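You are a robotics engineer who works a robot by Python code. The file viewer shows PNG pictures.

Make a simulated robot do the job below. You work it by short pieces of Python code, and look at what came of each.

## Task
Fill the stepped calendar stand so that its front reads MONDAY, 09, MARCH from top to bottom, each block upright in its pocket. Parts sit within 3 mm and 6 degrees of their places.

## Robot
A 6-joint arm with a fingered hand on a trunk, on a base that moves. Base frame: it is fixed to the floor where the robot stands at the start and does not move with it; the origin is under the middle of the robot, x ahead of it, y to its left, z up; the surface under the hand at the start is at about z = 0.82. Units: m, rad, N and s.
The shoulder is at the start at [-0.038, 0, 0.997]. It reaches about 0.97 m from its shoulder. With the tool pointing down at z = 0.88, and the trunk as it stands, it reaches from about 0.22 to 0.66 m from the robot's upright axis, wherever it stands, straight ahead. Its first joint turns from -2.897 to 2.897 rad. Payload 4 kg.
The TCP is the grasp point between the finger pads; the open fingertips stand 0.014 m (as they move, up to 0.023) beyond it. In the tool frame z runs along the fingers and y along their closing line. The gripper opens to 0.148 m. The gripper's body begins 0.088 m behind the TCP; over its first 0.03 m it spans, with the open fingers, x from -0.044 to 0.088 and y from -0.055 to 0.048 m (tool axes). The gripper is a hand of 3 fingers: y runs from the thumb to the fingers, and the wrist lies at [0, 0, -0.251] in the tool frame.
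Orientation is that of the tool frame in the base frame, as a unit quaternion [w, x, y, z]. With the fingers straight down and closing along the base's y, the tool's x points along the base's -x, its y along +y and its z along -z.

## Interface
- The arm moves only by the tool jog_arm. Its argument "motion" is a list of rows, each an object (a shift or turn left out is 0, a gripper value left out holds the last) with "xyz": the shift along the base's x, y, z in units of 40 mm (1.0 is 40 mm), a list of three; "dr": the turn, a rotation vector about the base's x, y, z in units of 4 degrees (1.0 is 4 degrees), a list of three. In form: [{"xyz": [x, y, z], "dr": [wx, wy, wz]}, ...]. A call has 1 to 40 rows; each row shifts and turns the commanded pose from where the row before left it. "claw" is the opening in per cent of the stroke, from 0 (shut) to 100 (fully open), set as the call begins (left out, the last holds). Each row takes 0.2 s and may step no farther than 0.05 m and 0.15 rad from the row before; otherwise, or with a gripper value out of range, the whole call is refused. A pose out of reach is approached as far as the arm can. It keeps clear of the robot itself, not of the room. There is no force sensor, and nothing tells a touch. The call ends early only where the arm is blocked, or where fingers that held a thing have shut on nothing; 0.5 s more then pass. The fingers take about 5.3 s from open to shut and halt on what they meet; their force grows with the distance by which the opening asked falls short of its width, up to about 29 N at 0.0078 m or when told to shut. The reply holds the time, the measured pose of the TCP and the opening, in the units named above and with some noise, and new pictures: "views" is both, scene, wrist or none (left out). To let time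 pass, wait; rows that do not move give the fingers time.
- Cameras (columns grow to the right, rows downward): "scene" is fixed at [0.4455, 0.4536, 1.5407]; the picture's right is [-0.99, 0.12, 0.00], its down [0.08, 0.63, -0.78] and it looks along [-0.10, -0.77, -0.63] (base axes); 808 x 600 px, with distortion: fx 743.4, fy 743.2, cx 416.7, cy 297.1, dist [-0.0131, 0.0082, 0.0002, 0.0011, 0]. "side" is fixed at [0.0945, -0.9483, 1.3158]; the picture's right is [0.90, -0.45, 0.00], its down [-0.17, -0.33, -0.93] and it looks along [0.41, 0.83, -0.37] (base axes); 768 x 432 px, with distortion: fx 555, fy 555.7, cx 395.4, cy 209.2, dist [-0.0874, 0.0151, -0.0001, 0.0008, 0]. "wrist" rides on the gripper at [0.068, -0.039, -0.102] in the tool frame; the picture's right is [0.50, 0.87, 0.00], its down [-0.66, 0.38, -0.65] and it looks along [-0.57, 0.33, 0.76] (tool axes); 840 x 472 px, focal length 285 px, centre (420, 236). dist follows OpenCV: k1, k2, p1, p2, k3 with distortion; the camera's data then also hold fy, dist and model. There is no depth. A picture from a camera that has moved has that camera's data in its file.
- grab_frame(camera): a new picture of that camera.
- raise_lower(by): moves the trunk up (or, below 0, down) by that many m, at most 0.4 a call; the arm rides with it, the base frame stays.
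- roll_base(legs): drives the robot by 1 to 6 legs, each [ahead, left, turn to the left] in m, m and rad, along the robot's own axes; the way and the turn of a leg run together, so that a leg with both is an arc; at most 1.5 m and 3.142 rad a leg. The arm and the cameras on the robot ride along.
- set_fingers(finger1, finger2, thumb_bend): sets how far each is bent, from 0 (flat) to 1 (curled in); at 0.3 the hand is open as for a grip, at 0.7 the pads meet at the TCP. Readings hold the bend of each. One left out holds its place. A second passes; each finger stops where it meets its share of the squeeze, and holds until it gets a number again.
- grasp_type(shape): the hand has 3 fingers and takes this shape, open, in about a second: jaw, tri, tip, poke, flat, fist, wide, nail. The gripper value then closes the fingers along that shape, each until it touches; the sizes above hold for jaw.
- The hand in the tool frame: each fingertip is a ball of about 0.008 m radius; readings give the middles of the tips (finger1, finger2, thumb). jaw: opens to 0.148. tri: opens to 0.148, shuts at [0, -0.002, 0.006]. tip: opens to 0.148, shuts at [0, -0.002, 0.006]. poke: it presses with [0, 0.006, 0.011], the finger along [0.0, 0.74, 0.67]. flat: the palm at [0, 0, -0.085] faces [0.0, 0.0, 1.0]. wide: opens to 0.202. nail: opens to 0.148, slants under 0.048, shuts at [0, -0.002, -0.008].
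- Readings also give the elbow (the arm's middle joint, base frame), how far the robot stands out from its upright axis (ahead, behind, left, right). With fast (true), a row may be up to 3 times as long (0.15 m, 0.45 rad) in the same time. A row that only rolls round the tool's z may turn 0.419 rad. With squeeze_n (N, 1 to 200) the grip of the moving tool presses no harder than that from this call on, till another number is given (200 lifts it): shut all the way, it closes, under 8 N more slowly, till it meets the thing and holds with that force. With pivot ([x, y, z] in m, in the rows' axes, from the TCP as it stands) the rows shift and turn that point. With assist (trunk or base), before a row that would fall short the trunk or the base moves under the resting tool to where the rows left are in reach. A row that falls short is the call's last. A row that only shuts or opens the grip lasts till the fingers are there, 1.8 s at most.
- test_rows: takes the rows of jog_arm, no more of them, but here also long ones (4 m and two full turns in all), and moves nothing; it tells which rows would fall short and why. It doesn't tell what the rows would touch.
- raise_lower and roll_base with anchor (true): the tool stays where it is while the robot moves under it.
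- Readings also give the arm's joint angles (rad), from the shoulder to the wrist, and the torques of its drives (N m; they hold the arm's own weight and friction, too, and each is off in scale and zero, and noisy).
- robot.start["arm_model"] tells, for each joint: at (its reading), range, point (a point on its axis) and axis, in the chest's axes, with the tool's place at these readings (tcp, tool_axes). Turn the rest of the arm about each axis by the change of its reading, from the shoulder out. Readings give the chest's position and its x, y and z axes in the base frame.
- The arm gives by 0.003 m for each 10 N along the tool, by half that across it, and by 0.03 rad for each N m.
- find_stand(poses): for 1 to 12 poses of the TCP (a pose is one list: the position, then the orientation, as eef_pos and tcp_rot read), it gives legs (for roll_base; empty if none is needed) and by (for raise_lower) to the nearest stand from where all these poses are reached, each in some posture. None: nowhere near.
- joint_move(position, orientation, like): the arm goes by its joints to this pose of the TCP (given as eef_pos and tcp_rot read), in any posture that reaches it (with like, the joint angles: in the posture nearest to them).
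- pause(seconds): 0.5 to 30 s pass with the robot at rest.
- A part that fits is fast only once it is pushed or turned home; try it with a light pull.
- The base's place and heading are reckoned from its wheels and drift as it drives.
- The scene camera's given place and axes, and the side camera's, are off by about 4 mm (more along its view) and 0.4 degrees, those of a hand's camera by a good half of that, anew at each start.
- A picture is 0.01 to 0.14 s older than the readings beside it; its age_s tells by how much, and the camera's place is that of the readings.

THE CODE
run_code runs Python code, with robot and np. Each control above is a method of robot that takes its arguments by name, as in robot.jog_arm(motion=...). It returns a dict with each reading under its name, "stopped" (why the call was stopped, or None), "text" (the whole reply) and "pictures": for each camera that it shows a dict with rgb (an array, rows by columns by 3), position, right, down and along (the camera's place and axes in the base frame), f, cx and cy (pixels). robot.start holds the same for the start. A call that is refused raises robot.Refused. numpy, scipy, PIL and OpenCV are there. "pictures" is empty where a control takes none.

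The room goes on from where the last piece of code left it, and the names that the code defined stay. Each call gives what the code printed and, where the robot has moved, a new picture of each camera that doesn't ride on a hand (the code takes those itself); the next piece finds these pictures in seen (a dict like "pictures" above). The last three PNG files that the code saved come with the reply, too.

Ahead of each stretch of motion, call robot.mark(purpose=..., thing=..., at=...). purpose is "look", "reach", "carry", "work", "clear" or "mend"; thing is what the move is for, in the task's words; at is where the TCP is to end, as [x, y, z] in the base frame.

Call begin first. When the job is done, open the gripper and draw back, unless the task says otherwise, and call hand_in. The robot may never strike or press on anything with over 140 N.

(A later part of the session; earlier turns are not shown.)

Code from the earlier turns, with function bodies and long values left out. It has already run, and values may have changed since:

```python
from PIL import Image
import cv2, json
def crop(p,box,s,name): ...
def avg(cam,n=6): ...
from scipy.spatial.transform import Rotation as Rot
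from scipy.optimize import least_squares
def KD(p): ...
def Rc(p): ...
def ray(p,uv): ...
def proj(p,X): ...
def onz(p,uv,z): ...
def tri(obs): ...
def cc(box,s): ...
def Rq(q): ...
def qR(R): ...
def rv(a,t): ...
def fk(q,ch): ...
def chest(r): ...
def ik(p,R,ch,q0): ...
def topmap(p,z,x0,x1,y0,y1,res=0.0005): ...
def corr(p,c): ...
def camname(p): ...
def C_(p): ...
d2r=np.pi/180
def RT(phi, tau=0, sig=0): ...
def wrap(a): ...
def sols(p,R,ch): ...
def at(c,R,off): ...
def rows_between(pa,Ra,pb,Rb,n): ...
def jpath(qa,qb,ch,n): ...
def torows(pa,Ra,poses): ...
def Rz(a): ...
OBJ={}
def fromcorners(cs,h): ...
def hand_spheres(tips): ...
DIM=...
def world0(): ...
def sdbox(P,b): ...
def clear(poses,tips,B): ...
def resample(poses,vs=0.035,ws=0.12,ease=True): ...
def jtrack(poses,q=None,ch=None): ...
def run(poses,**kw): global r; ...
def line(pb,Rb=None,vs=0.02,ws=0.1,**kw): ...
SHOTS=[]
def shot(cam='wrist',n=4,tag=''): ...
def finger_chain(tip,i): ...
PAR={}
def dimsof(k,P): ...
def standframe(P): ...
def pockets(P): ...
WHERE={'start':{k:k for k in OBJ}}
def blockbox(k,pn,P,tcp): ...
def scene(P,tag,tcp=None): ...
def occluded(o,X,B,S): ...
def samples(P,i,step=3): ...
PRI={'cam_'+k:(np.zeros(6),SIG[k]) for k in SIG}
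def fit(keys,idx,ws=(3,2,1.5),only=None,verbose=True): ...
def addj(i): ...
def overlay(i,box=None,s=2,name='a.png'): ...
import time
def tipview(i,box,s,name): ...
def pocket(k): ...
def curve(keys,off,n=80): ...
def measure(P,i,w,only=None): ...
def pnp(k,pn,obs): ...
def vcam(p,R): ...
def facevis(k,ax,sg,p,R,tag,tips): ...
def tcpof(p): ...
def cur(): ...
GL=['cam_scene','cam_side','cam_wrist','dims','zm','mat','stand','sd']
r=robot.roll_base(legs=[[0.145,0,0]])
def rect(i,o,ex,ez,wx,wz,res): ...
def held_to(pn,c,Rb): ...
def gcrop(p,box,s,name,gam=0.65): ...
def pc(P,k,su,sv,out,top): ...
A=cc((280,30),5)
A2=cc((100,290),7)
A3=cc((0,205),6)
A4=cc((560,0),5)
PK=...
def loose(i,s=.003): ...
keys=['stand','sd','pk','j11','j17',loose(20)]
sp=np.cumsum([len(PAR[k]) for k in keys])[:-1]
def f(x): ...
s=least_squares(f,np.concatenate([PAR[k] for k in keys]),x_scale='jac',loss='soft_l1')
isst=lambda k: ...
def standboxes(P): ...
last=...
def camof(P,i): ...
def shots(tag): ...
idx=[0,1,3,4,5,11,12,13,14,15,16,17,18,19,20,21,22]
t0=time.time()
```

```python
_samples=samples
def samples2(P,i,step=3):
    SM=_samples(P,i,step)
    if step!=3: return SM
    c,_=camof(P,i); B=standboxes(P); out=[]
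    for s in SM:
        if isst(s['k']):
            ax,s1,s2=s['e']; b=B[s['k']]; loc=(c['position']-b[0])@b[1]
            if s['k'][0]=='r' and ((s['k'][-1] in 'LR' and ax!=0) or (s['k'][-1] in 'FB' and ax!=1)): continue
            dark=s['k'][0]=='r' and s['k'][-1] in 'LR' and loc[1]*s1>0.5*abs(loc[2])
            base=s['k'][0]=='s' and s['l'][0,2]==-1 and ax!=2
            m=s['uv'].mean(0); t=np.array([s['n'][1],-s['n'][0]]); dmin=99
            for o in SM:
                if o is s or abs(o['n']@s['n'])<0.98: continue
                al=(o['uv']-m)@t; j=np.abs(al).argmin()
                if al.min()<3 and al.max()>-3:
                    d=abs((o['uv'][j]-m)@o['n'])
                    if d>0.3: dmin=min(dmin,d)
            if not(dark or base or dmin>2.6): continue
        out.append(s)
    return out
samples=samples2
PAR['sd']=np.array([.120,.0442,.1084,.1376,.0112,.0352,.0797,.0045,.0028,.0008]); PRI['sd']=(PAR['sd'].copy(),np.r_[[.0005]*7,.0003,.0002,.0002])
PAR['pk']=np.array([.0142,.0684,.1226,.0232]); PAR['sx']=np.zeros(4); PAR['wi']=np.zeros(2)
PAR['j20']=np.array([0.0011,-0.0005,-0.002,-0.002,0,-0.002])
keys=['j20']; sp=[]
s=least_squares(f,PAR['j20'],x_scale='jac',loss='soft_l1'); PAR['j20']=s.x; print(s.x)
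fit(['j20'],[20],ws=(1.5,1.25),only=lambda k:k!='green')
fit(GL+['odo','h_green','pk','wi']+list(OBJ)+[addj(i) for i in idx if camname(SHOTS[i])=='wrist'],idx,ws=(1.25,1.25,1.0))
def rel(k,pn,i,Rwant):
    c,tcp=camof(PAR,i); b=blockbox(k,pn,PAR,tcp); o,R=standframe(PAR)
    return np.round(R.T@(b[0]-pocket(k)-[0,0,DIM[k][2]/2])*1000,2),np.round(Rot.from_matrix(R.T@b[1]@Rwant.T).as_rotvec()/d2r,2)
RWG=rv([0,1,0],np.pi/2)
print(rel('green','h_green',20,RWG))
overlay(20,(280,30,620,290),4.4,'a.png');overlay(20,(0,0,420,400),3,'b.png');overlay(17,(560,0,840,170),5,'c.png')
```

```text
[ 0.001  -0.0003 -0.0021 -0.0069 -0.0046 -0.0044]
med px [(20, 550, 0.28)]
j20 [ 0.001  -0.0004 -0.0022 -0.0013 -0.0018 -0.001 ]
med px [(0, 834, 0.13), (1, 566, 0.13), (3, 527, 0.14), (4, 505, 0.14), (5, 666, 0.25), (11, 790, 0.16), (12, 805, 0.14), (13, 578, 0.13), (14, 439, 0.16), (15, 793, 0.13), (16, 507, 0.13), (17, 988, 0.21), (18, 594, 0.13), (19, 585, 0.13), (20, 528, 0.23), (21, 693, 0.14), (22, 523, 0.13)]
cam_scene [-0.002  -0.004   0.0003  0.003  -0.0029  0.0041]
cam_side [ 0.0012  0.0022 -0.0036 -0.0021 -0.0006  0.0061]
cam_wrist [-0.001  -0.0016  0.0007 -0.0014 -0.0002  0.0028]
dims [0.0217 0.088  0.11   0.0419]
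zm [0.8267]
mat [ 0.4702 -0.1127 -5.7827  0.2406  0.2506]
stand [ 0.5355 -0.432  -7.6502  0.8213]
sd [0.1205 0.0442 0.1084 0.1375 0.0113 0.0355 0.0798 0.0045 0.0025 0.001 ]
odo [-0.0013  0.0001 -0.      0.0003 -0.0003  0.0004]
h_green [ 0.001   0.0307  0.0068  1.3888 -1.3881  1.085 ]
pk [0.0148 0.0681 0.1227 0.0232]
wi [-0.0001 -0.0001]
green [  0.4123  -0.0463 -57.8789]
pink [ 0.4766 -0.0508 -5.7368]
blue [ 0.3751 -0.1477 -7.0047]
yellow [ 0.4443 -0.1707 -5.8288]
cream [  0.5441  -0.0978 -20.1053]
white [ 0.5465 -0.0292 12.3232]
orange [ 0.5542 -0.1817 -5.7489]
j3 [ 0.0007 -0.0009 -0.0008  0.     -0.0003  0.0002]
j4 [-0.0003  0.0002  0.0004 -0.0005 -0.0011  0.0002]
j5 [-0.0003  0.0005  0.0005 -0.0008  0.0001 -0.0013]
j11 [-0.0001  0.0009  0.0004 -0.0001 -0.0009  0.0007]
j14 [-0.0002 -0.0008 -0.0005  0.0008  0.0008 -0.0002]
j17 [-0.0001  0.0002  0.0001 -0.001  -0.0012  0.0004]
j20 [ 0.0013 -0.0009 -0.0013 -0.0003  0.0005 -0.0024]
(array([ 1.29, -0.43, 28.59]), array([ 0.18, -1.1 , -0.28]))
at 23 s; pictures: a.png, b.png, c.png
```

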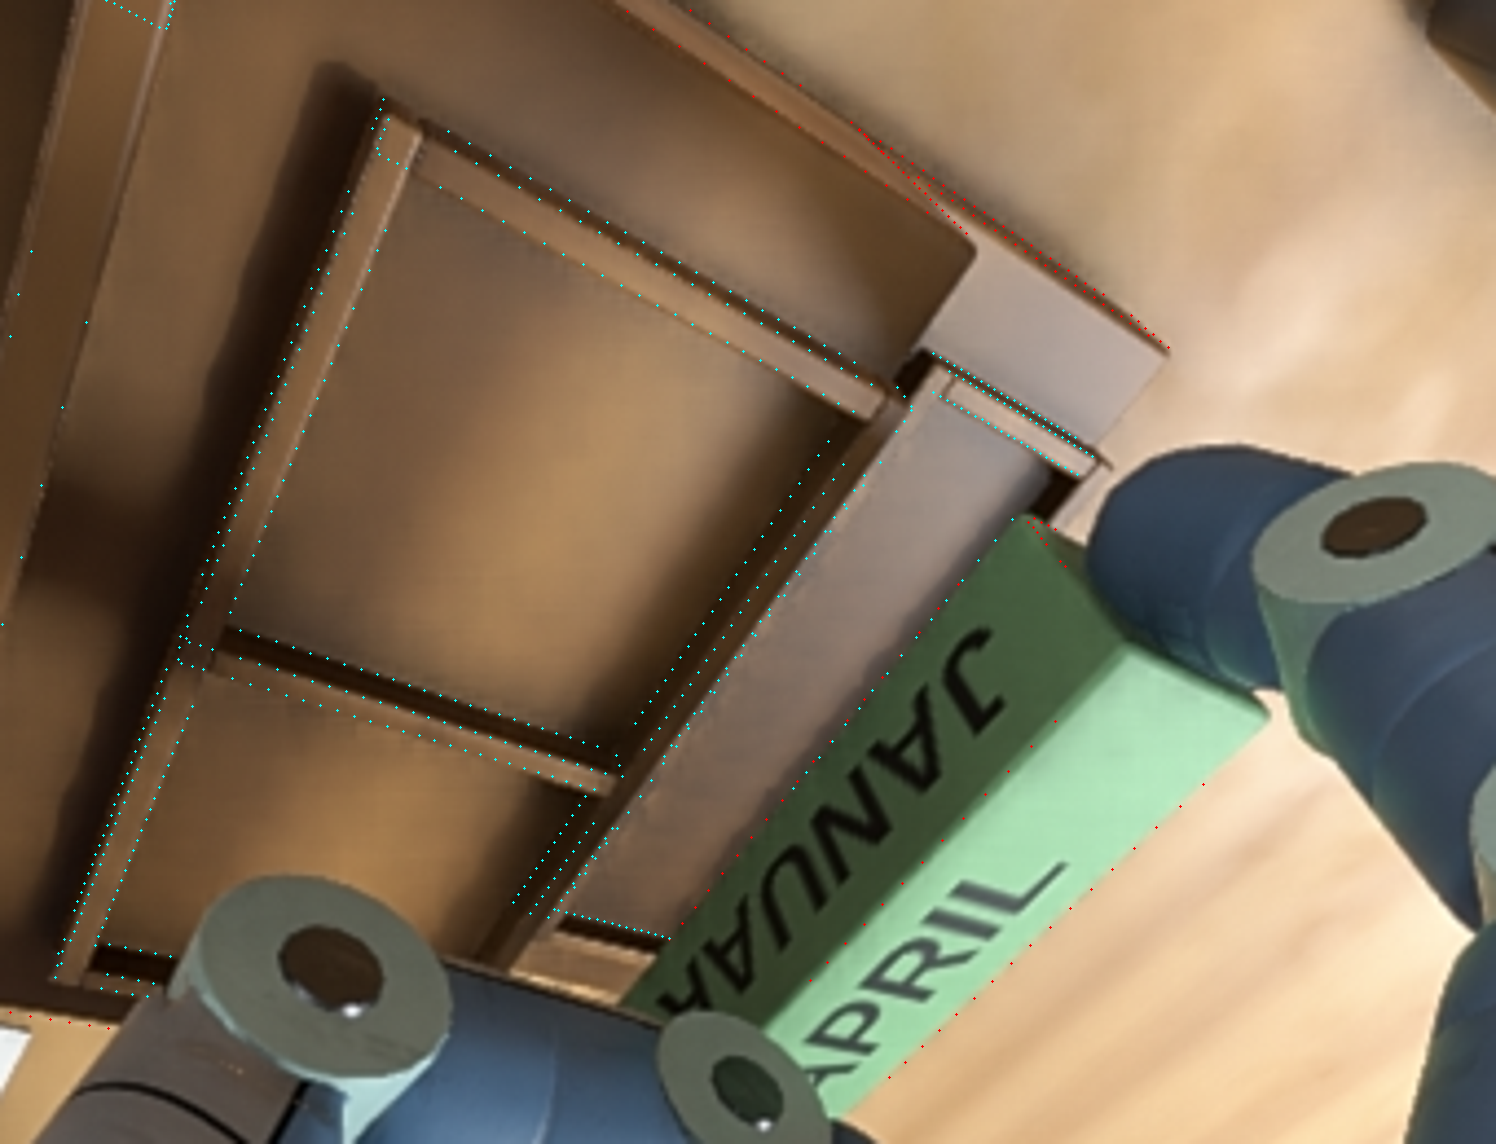

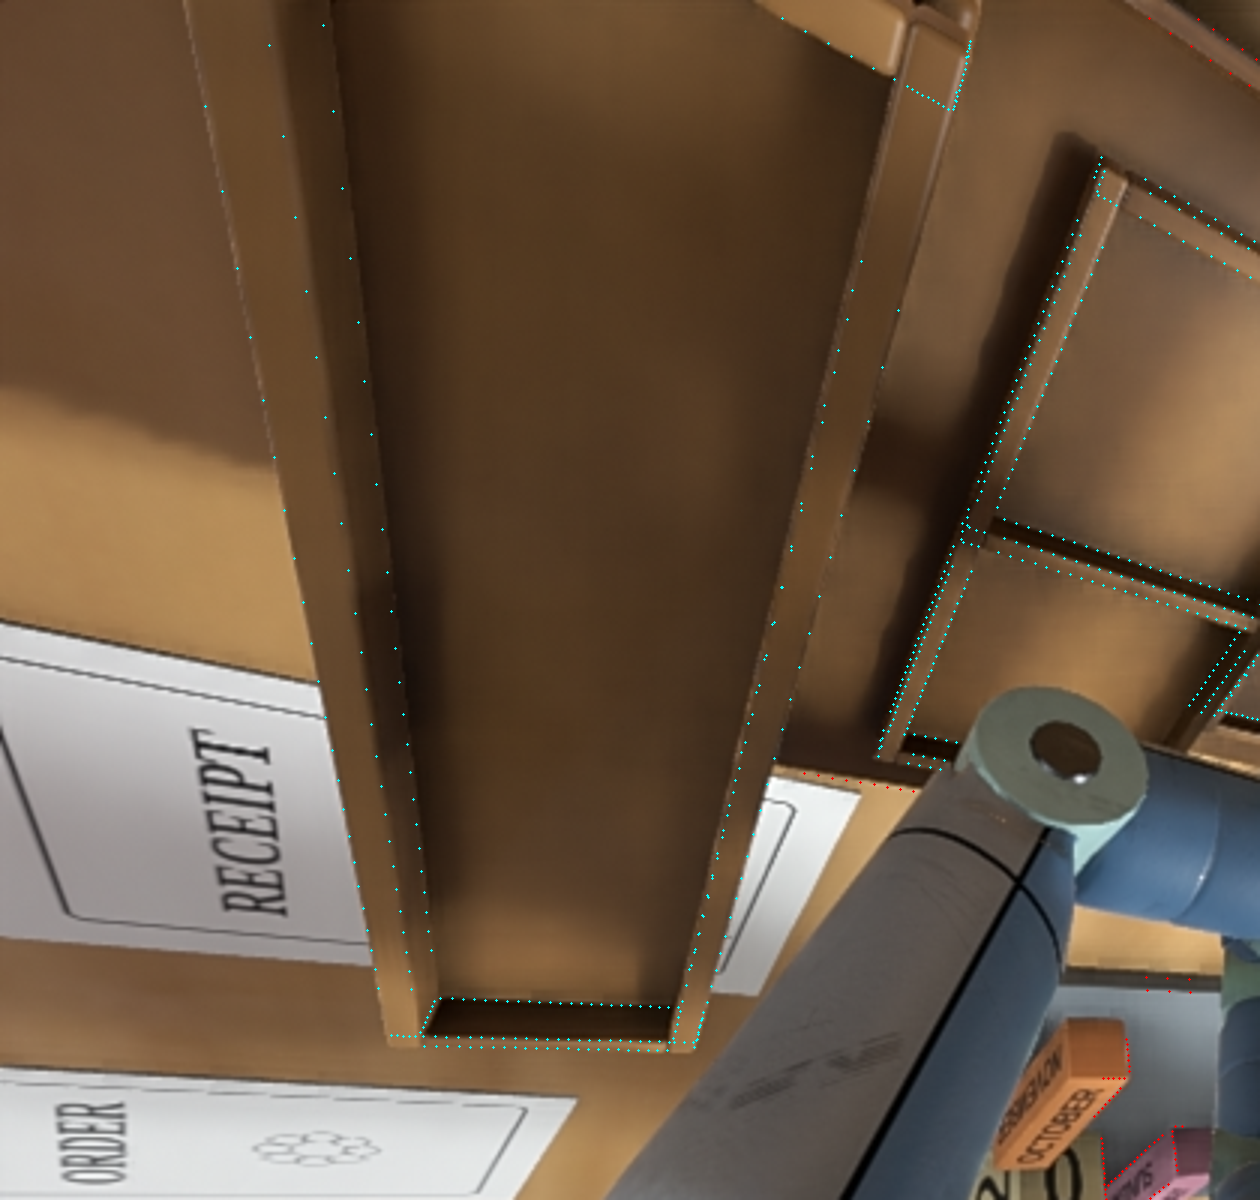

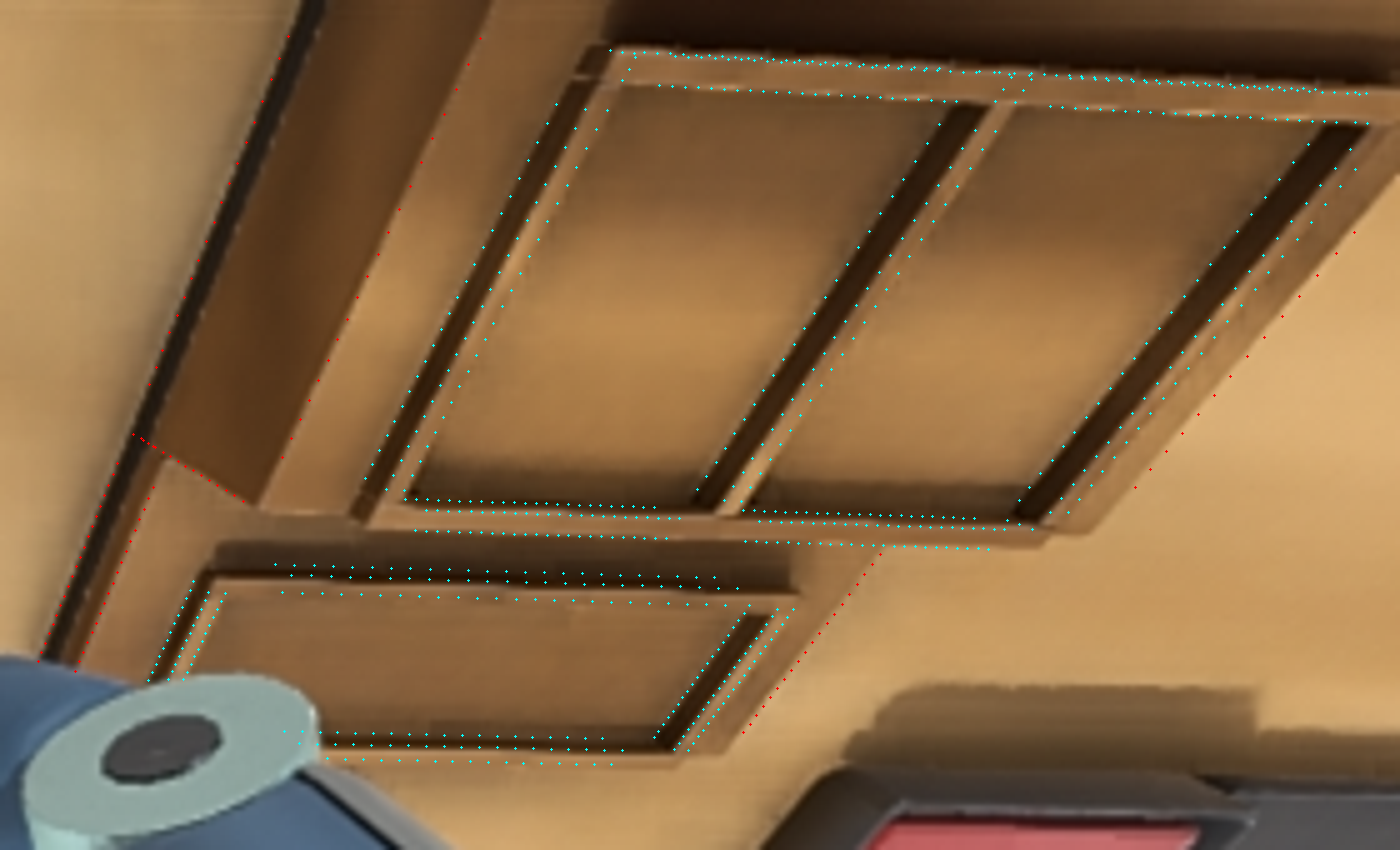

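```python
PAR['pk'][0]=0.0137
def pocketview(k,ids,name,res=0.0001,dz=None):
    o,R=standframe(PAR); a,b,_=np.array(DIM[k])/2; ims=[]
    for i in ids:
        im=rect(i,pocket(k)+[0,0,PAR['sd'][7] if dz is None else dz],-R[:,1],R[:,0],b+.008,a+.007,res)
        im=(255*(im/255.)**0.7).astype(np.uint8); H,W=im.shape[:2]
        for e,col in(((PAR['sd'][9],(0,255,255)),(PAR['sd'][9]+PAR['sd'][8],(255,0,0))) if dz is None else((0,(255,0,0)),)):
            x=(b+e)/res;y=(a+e)/res
            for t in np.linspace(-1,1,31):
                for u,v in((t*x,y),(t*x,-y),(x,t*y),(-x,t*y)): cv2.circle(im,(int(W/2+u),int(H/2+v)),1,col,-1)
        ims.append(im)
    Image.fromarray(np.vstack(ims) if b>.03 else np.hstack(ims)).save(name)
pocketview('green',[0,17,20],'a.png');pocketview('green',[1,3,11],'b.png')
print(rel('green','h_green',20,RWG))
```

```text
(array([ 2.43, -0.43, 28.59]), array([ 0.18, -1.1 , -0.28]))
at 23 s; pictures: a.png, b.png
```

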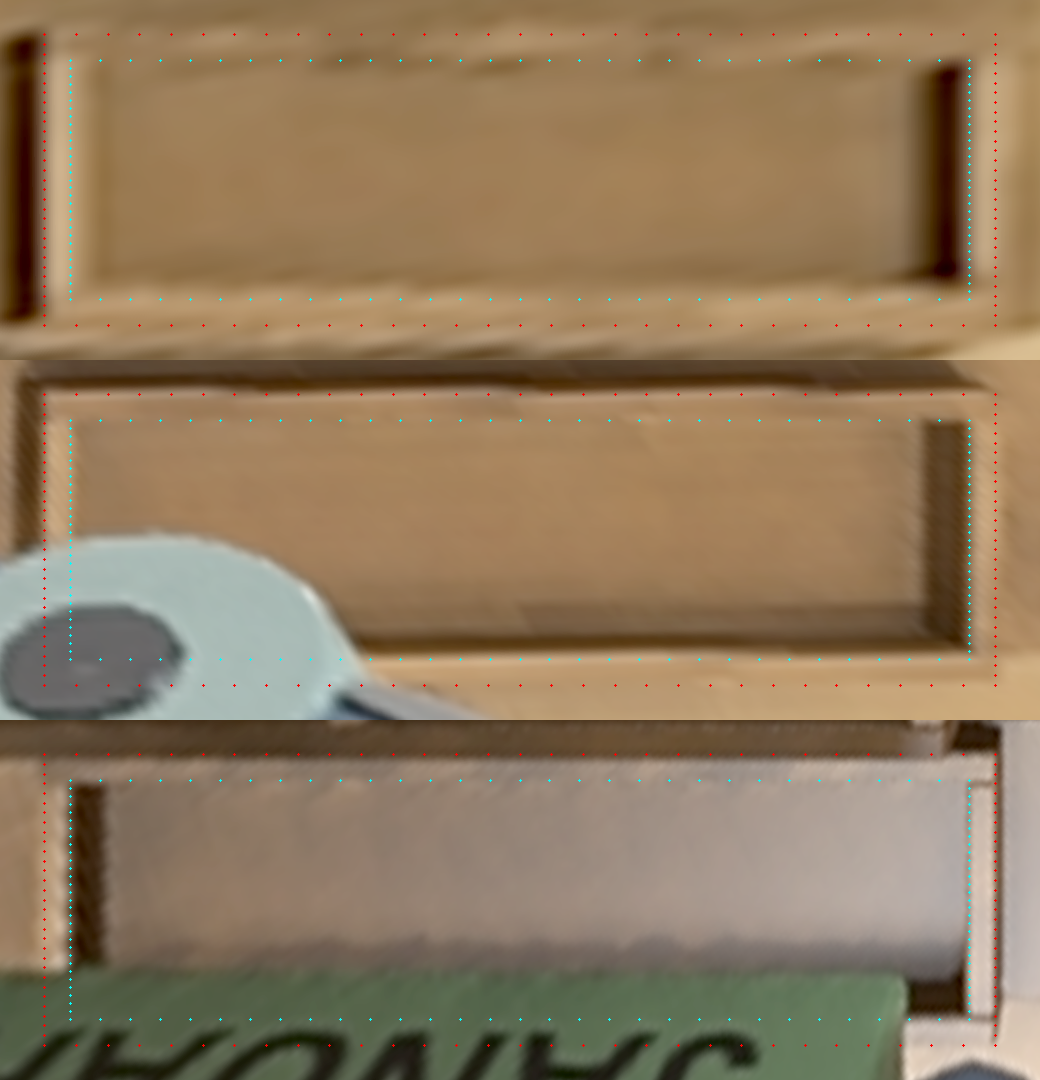

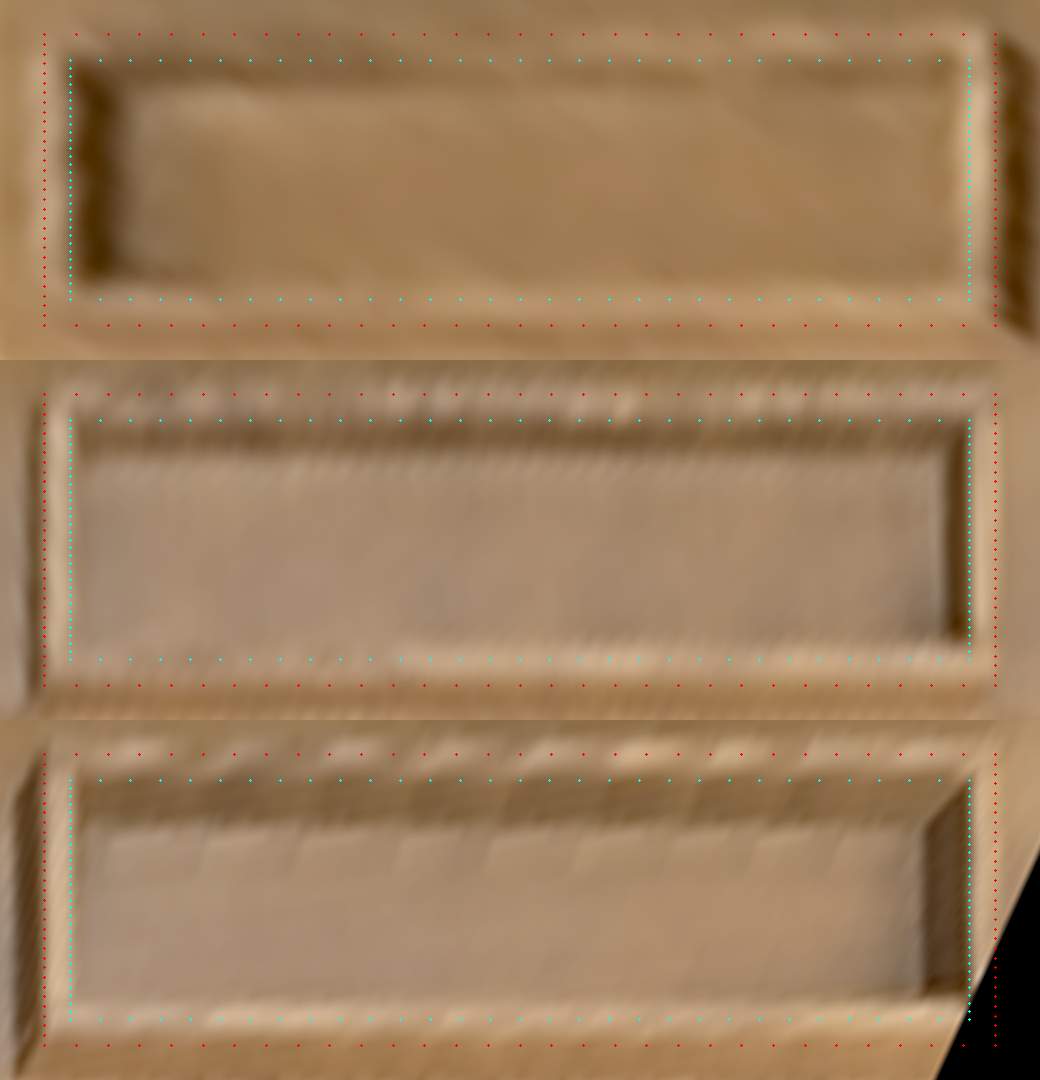

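```python
PAR['pk'][0]=0.0142
def servo(k,pn,i,Rwant,duvz,vs=0.008,rot=True,extra=0):
    global r
    c,tcp=camof(PAR,i); o,R=standframe(PAR)
    pb,Rb=held_to(pn,pocket(k)+[0,0,DIM[k][2]/2]+R@np.array(duvz),R@Rwant if rot else blockbox(k,pn,PAR,tcp)[1])
    rows=torows(*tcp,resample([tcp,(pb,Rb)],vs,0.05))+[dict(xyz=[0,0,0])]*extra
    pa,Ra=cur(); r=robot.jog_arm(motion=rows); p,Rn=cur()
    print('asked',np.round((pb-tcp[0])*1000,2),'got',np.round((p-pa)*1000,2),r['stopped'],r['fingertips'],r['joint torques'])
def look(tag,k,pn,Rwant,prev,refit=False):
    i=shots(tag); PAR['j%d'%i]=PAR['j%d'%prev].copy()
    fit(['j%d'%i],[i,i+1,i+2],ws=(2,1.5,1.25,1.0))
    print('all',rel(k,pn,i,Rwant))
    sv=PAR[pn].copy(); pr=PRI.get(pn); PRI[pn]=(sv,np.r_[[.003]*3,[.01]*3])
    fit([pn],[i+1,i+2],ws=(1.5,1.0),only=lambda n:n==k,verbose=False); print('fixed cams',rel(k,pn,i,Rwant)); PAR[pn]=sv
    if pr: PRI[pn]=pr
    return i
servo('green','h_green',20,RWG,[0,0,0.008])
i=look('g','green','h_green',RWG,20)
overlay(i,(380,60,620,290),5,'a.png');overlay(i+1,(230,250,320,345),11,'b.png');overlay(i+2,(480,290,580,385),11,'c.png')
```

```text
asked [ -1.85   0.84 -21.2 ] got [ -1.2    0.37 -21.57] None [[0.0489, 0.0291, 0.0064], [-0.0492, 0.0283, 0.0055], [-0.0005, 0.0269, -0.0433]] [3.41, -24.74, -0.08, -7.43, -0.2, 0.16, 0.0]
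med px [(23, 521, 0.25), (24, 675, 0.13), (25, 508, 0.13)]
j23 [ 0.0012 -0.0008 -0.0007  0.001   0.0016  0.0011]
all (array([ 0.55, -0.44,  8.36]), array([0.06, 0.13, 0.11]))
fixed cams (array([ 0.91, -0.63,  8.1 ]), array([0.11, 0.1 , 0.1 ]))
at 24 s; pictures: scene, side, a.png, b.png, c.png
```

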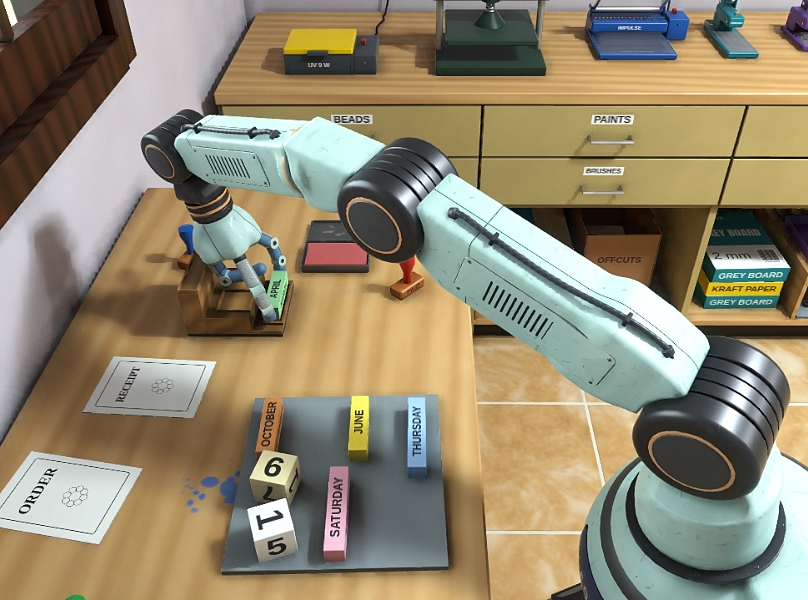

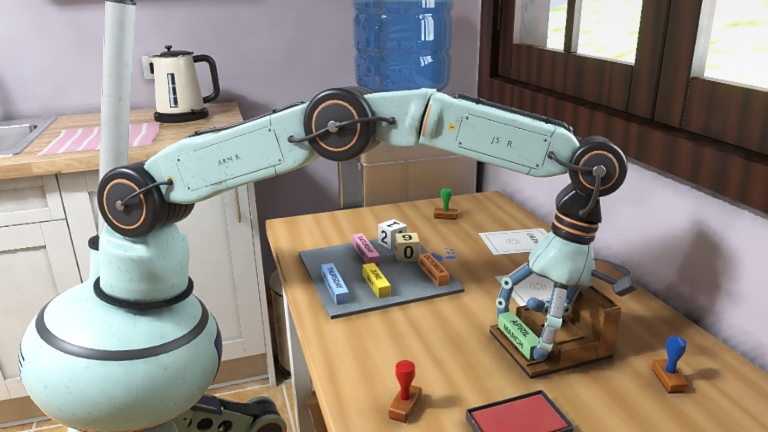

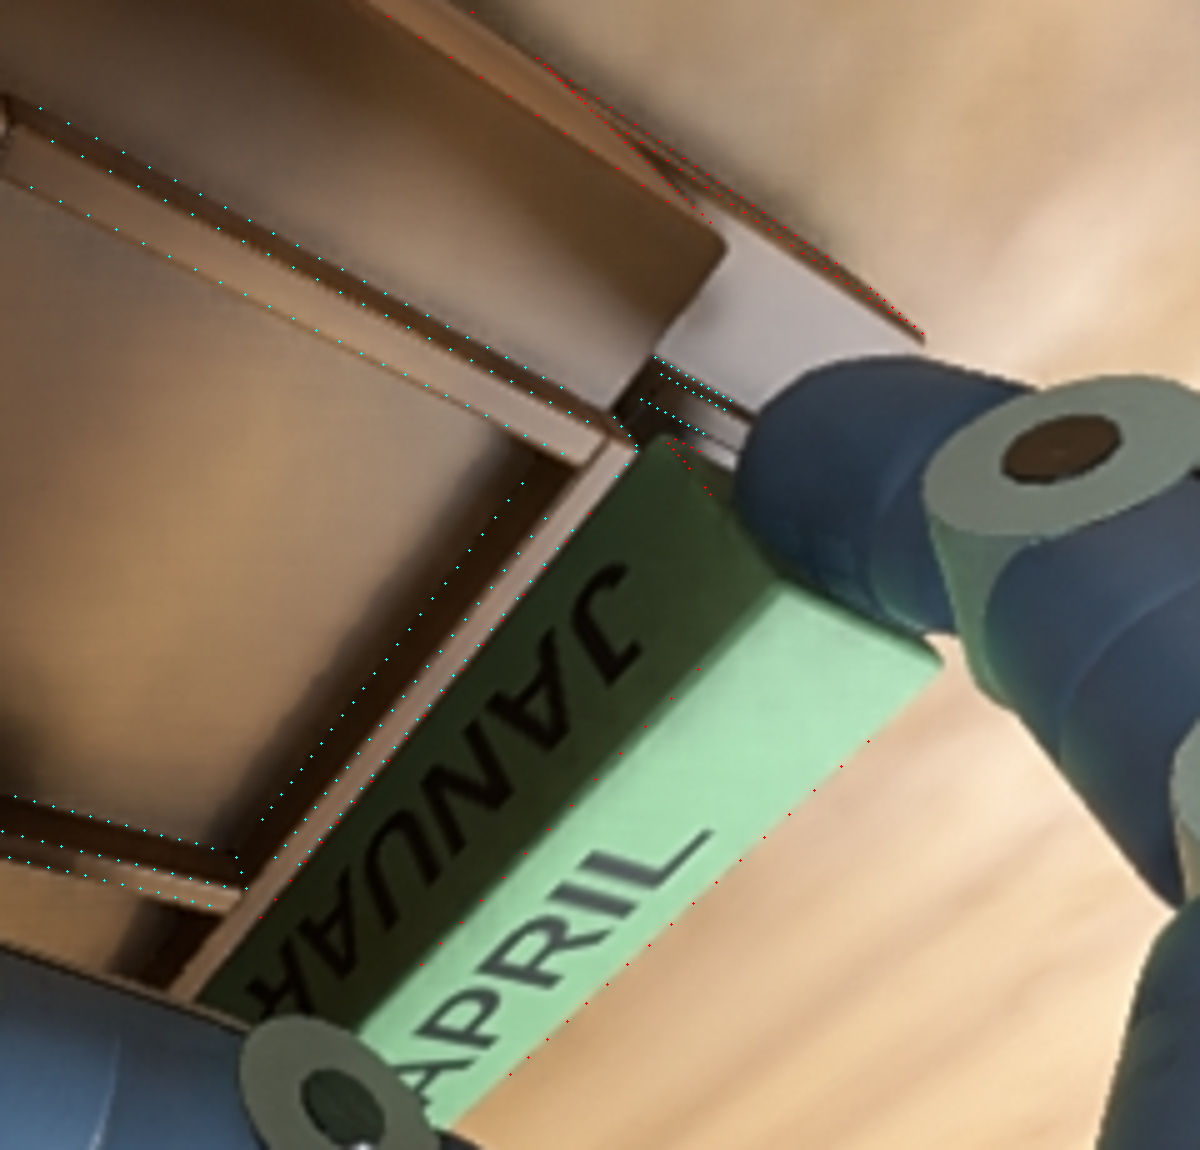

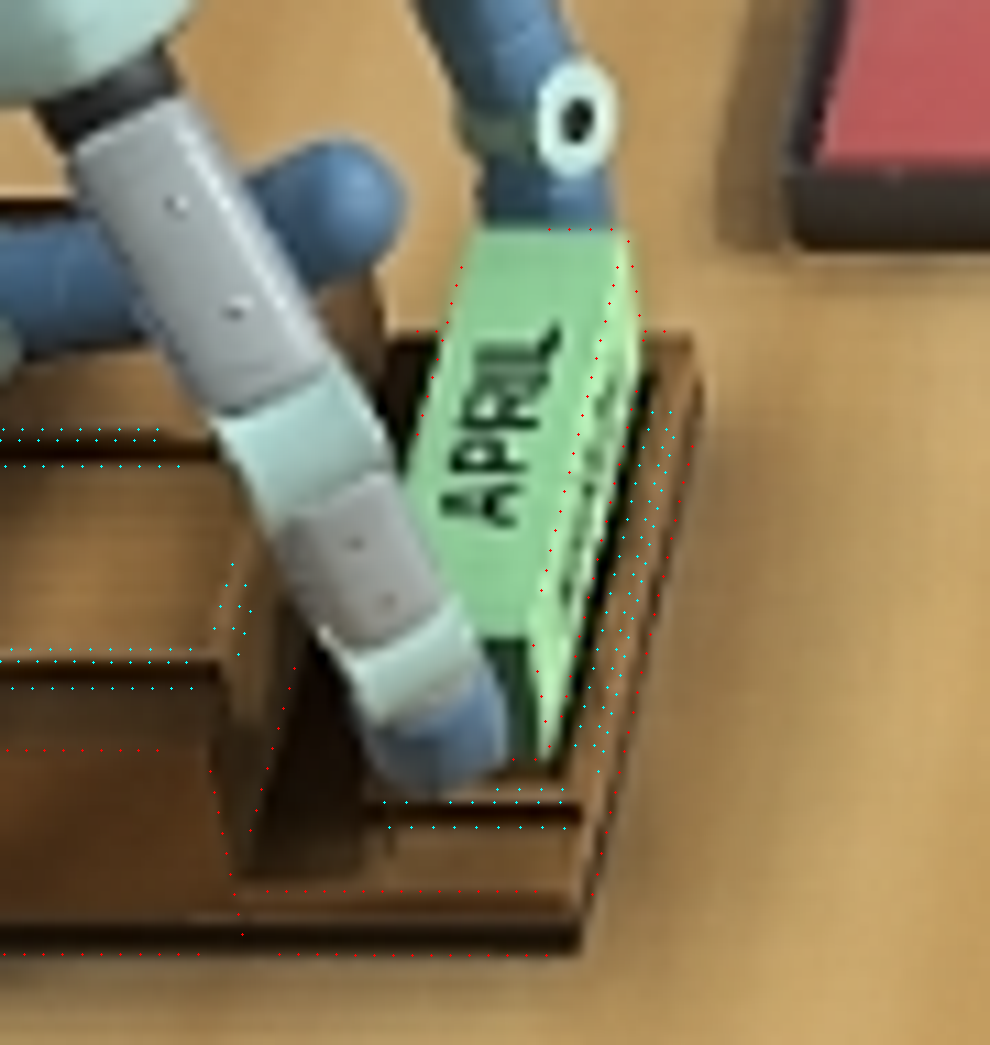

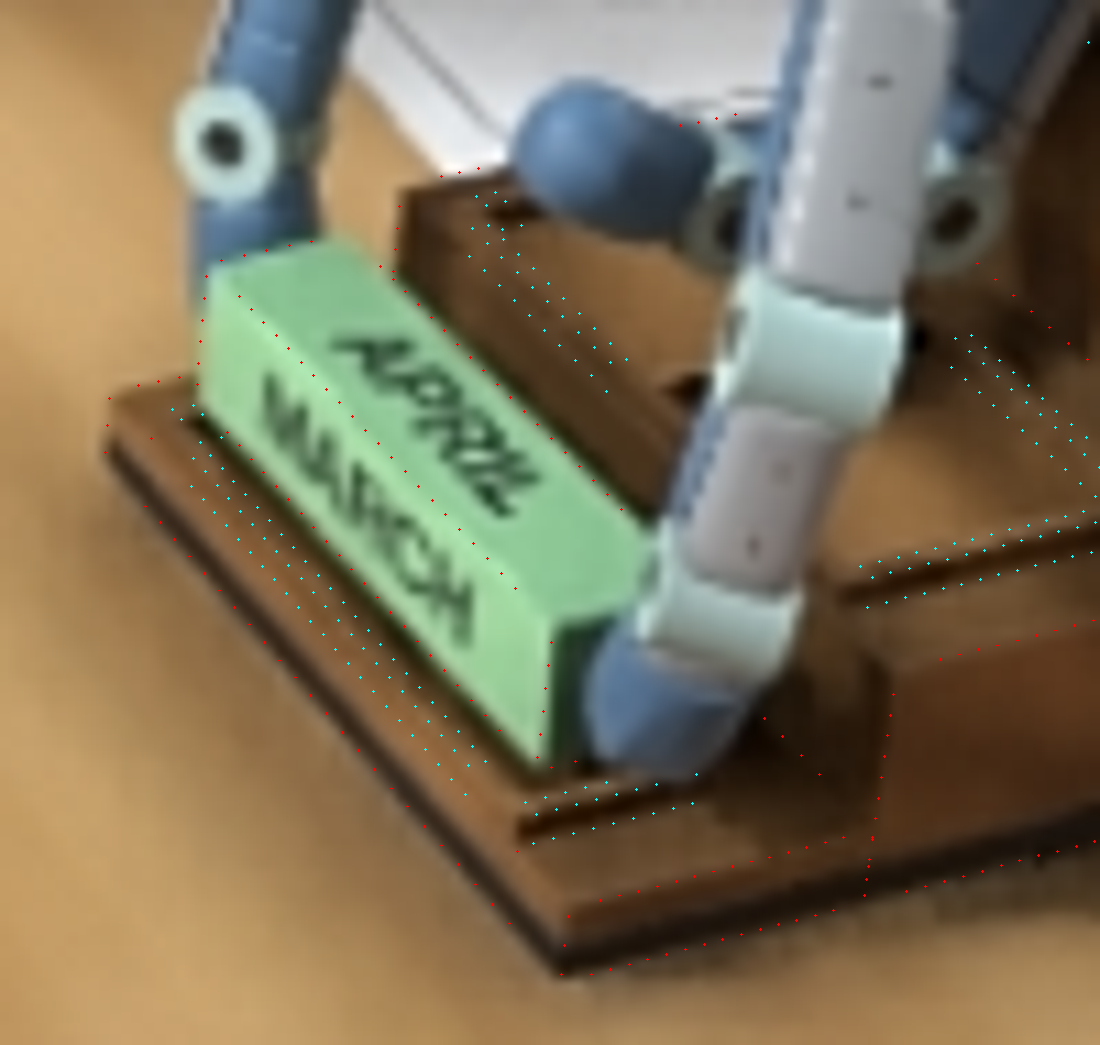

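```python
def nudge(steps):
    global r
    o,R=standframe(PAR); pa,Ra=cur()
    r=robot.jog_arm(motion=[dict(xyz=list(R@np.array(s)/40.)) for s in steps]); p,Rn=cur()
    print('asked',np.sum(steps,0),'got',np.round(R.T@(p-pa)*1000,2),np.round(Rot.from_matrix(Rn@Ra.T).as_rotvec()/d2r,2),r['stopped'],r['fingertips'],r['joint torques'])
nudge([[-0.65,0.5,-1.5],[0,0,-2],[0,0,-2],[0,0,-1.8]])
i=look('g','green','h_green',RWG,i)
overlay(i,(380,60,620,290),5,'a.png');crop(SHOTS[i+1],(230,250,320,345),11,'b.png');crop(SHOTS[i+2],(480,290,580,385),11,'c.png')
```

```text
asked [-0.65  0.5  -7.3 ] got [ 0.06  0.   -5.57] [0.14 0.04 0.13] None [[0.0489, 0.0291, 0.0064], [-0.0489, 0.0286, 0.0062], [-0.0005, 0.0269, -0.0433]] [2.3, -22.12, -0.11, -6.64, 0.03, -0.22, 0.04]
med px [(26, 415, 0.3), (27, 642, 0.13), (28, 477, 0.13)]
j26 [ 0.0005  0.0001 -0.0009 -0.0005  0.0013 -0.0004]
all (array([-0.21,  0.41,  2.57]), array([0.11, 0.16, 0.16]))
fixed cams (array([-0.76,  0.29,  2.6 ]), array([ 0.28, -0.16,  0.2 ]))
at 25 s; pictures: scene, side, a.png, b.png, c.png
```

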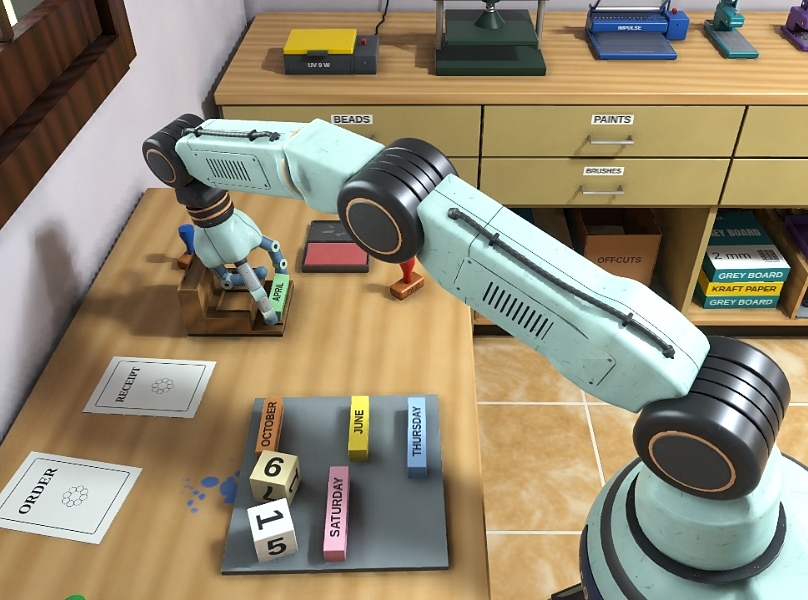

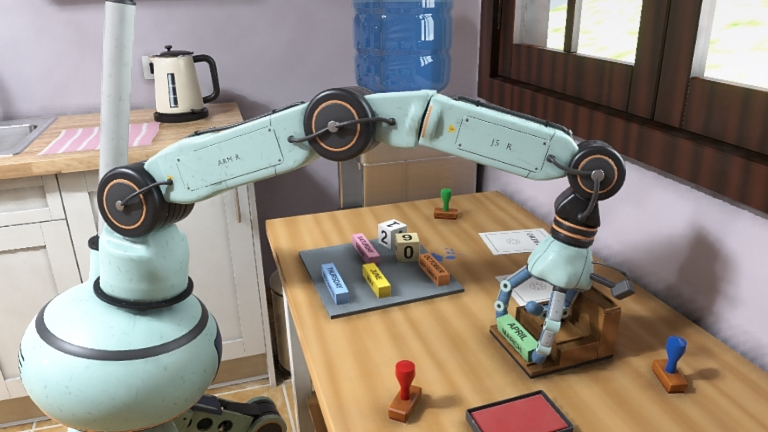

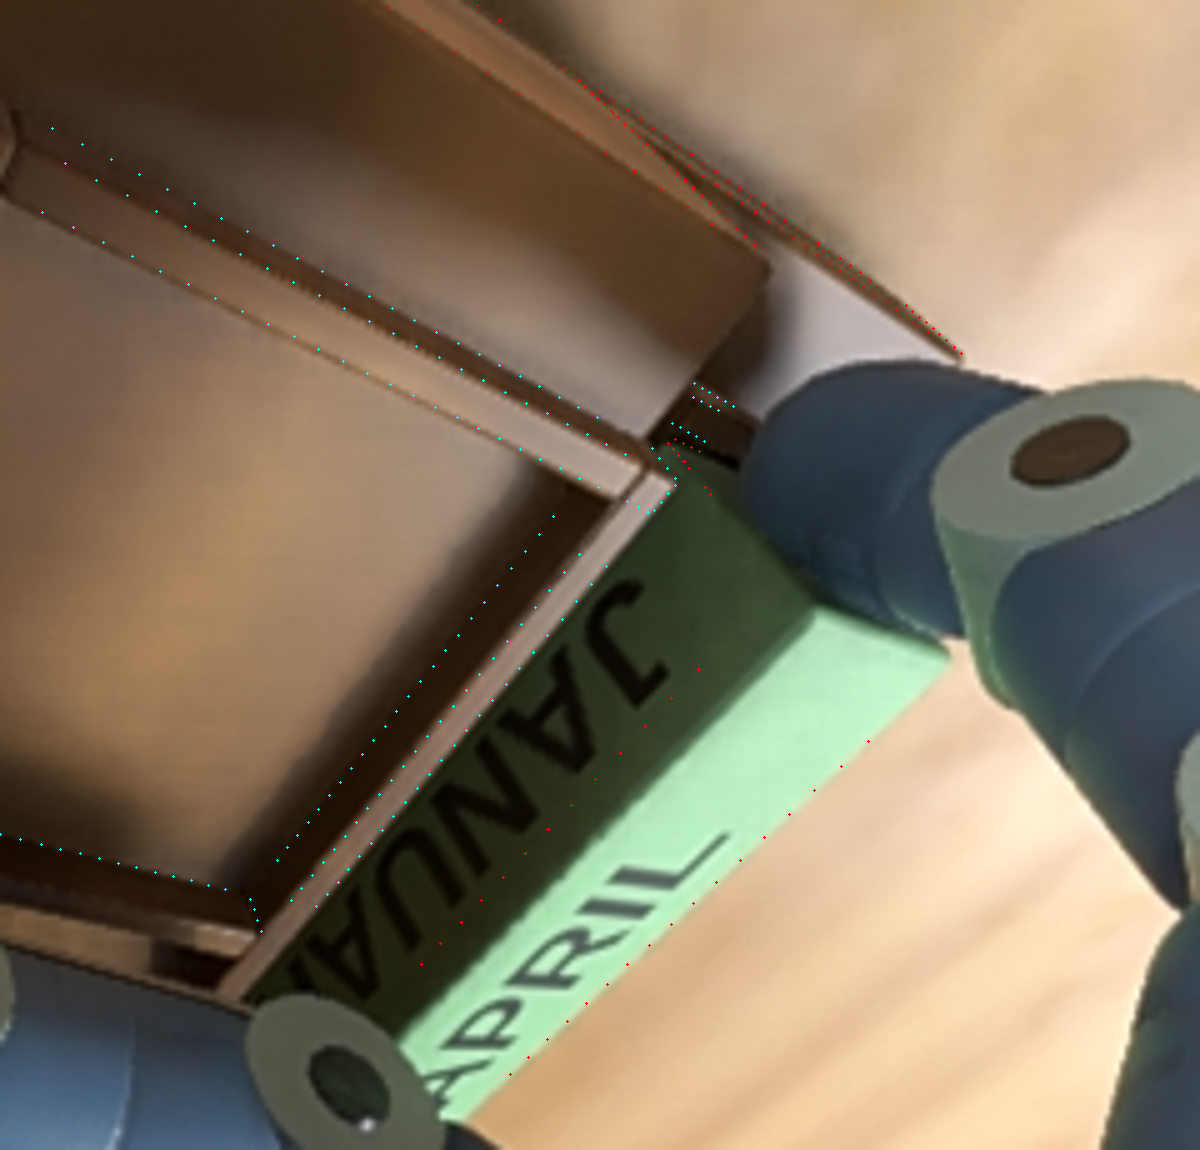

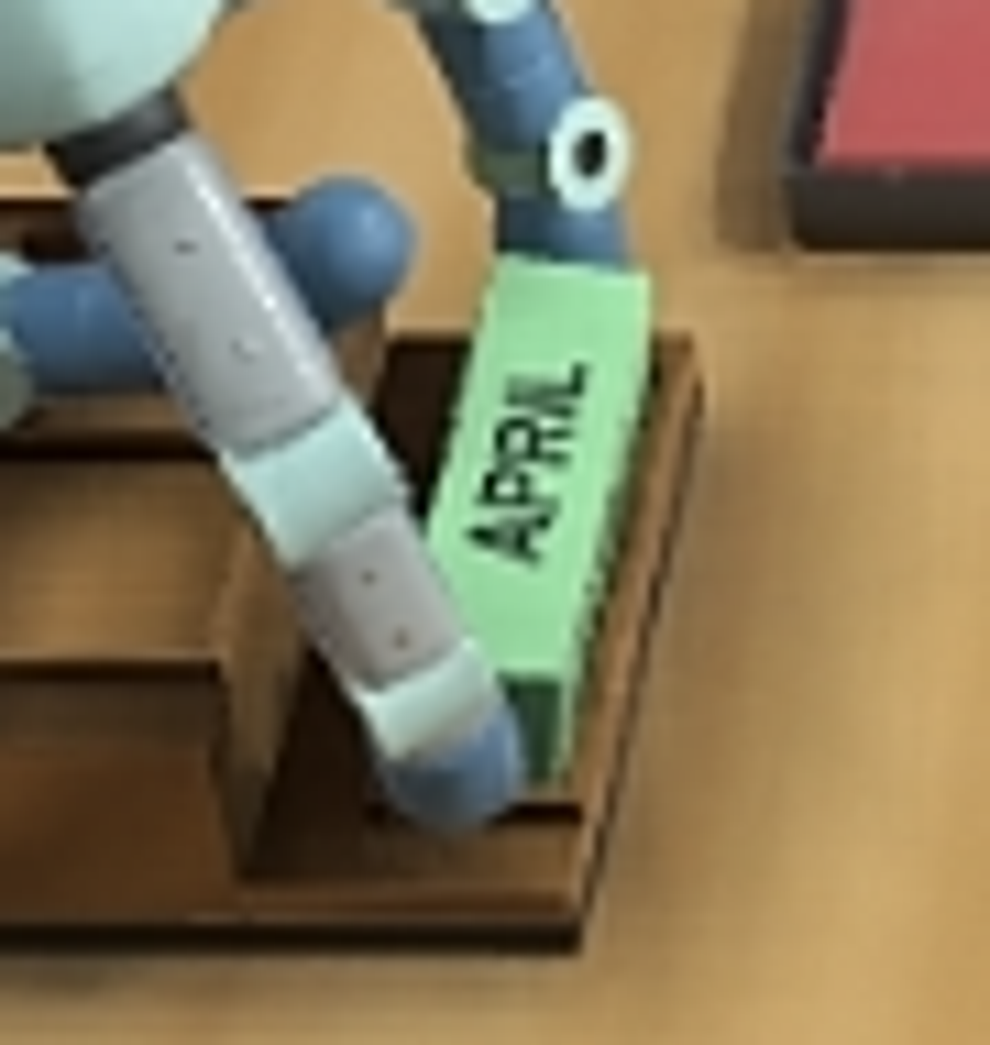

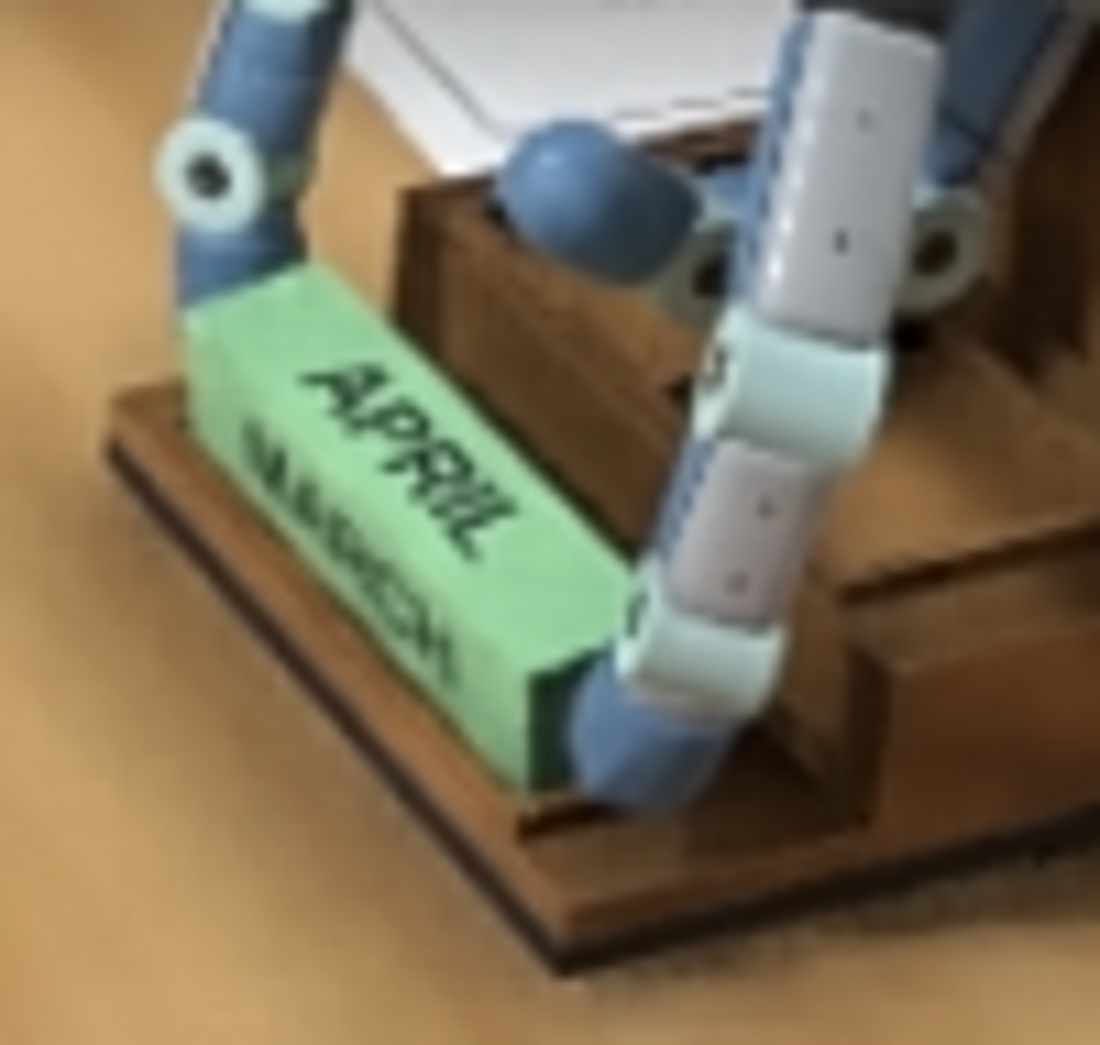

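```python
h=PAR['h_green'].copy(); Rh=Rot.from_rotvec(h[3:]).as_matrix()@rv([0,1,0],-11*d2r)
PAR['h_green2']=np.r_[h[:3]+[0,0.0005,-0.001],Rot.from_matrix(Rh).as_rotvec()]; WHERE['g2']={**WHERE['start'],'green':'h_green2'}
for p in SHOTS[26:]: p['tag']='g2'
A=cc((380,60),5);A2=cc((230,250),11);A3=cc((480,290),11)
fit(['j26'],[26],ws=(2,1.5,1),only=lambda k:k!='green')
pnp('green','h_green2',[(26,A(815,603)),(26,A(953,652)),(26,A(672,443)),(27,A2(498,253)),(27,A2(651,272)),(27,A2(562,680)),(28,A3(184,315)),(28,A3(313,260)),(28,A3(530,678))])
PRI['h_green2']=(PAR['h_green2'].copy(),np.r_[[.002]*3,[.02]*3])
fit(['j26','h_green2'],[26,27,28],ws=(1.5,1.25,1))
print(rel('green','h_green2',26,RWG))
overlay(26,None,1.7,'a.png');overlay(27,(230,250,320,345),11,'b.png');overlay(28,(480,290,580,385),11,'c.png')
```

```text
med px [(26, 399, 0.3)]
j26 [ 0.0004  0.0002 -0.0009  0.0001  0.0008 -0.0007]
h_green2 [ 0.0013  0.0314  0.0068  1.5103 -1.5098  0.9795] [ 0.8  0.6  0.9  0.8 -1.9 -1.3  0.   0.2  0.3  0.3  0.1  0.1 -0.4 -0.1  0.6  0.1 -0.6  0.3  0.1  0.1  0.3 -0.5  0.5  0.3]
med px [(26, 442, 0.24), (27, 665, 0.13), (28, 497, 0.13)]
j26 [ 0.0004  0.0002 -0.001   0.0004  0.0002 -0.0012]
h_green2 [ 0.0013  0.0312  0.0061  1.5206 -1.5159  0.973 ]
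(array([-0.61,  0.2 ,  3.24]), array([ -0.02, -10.45,   0.17]))
at 25 s; pictures: a.png, b.png, c.png
```

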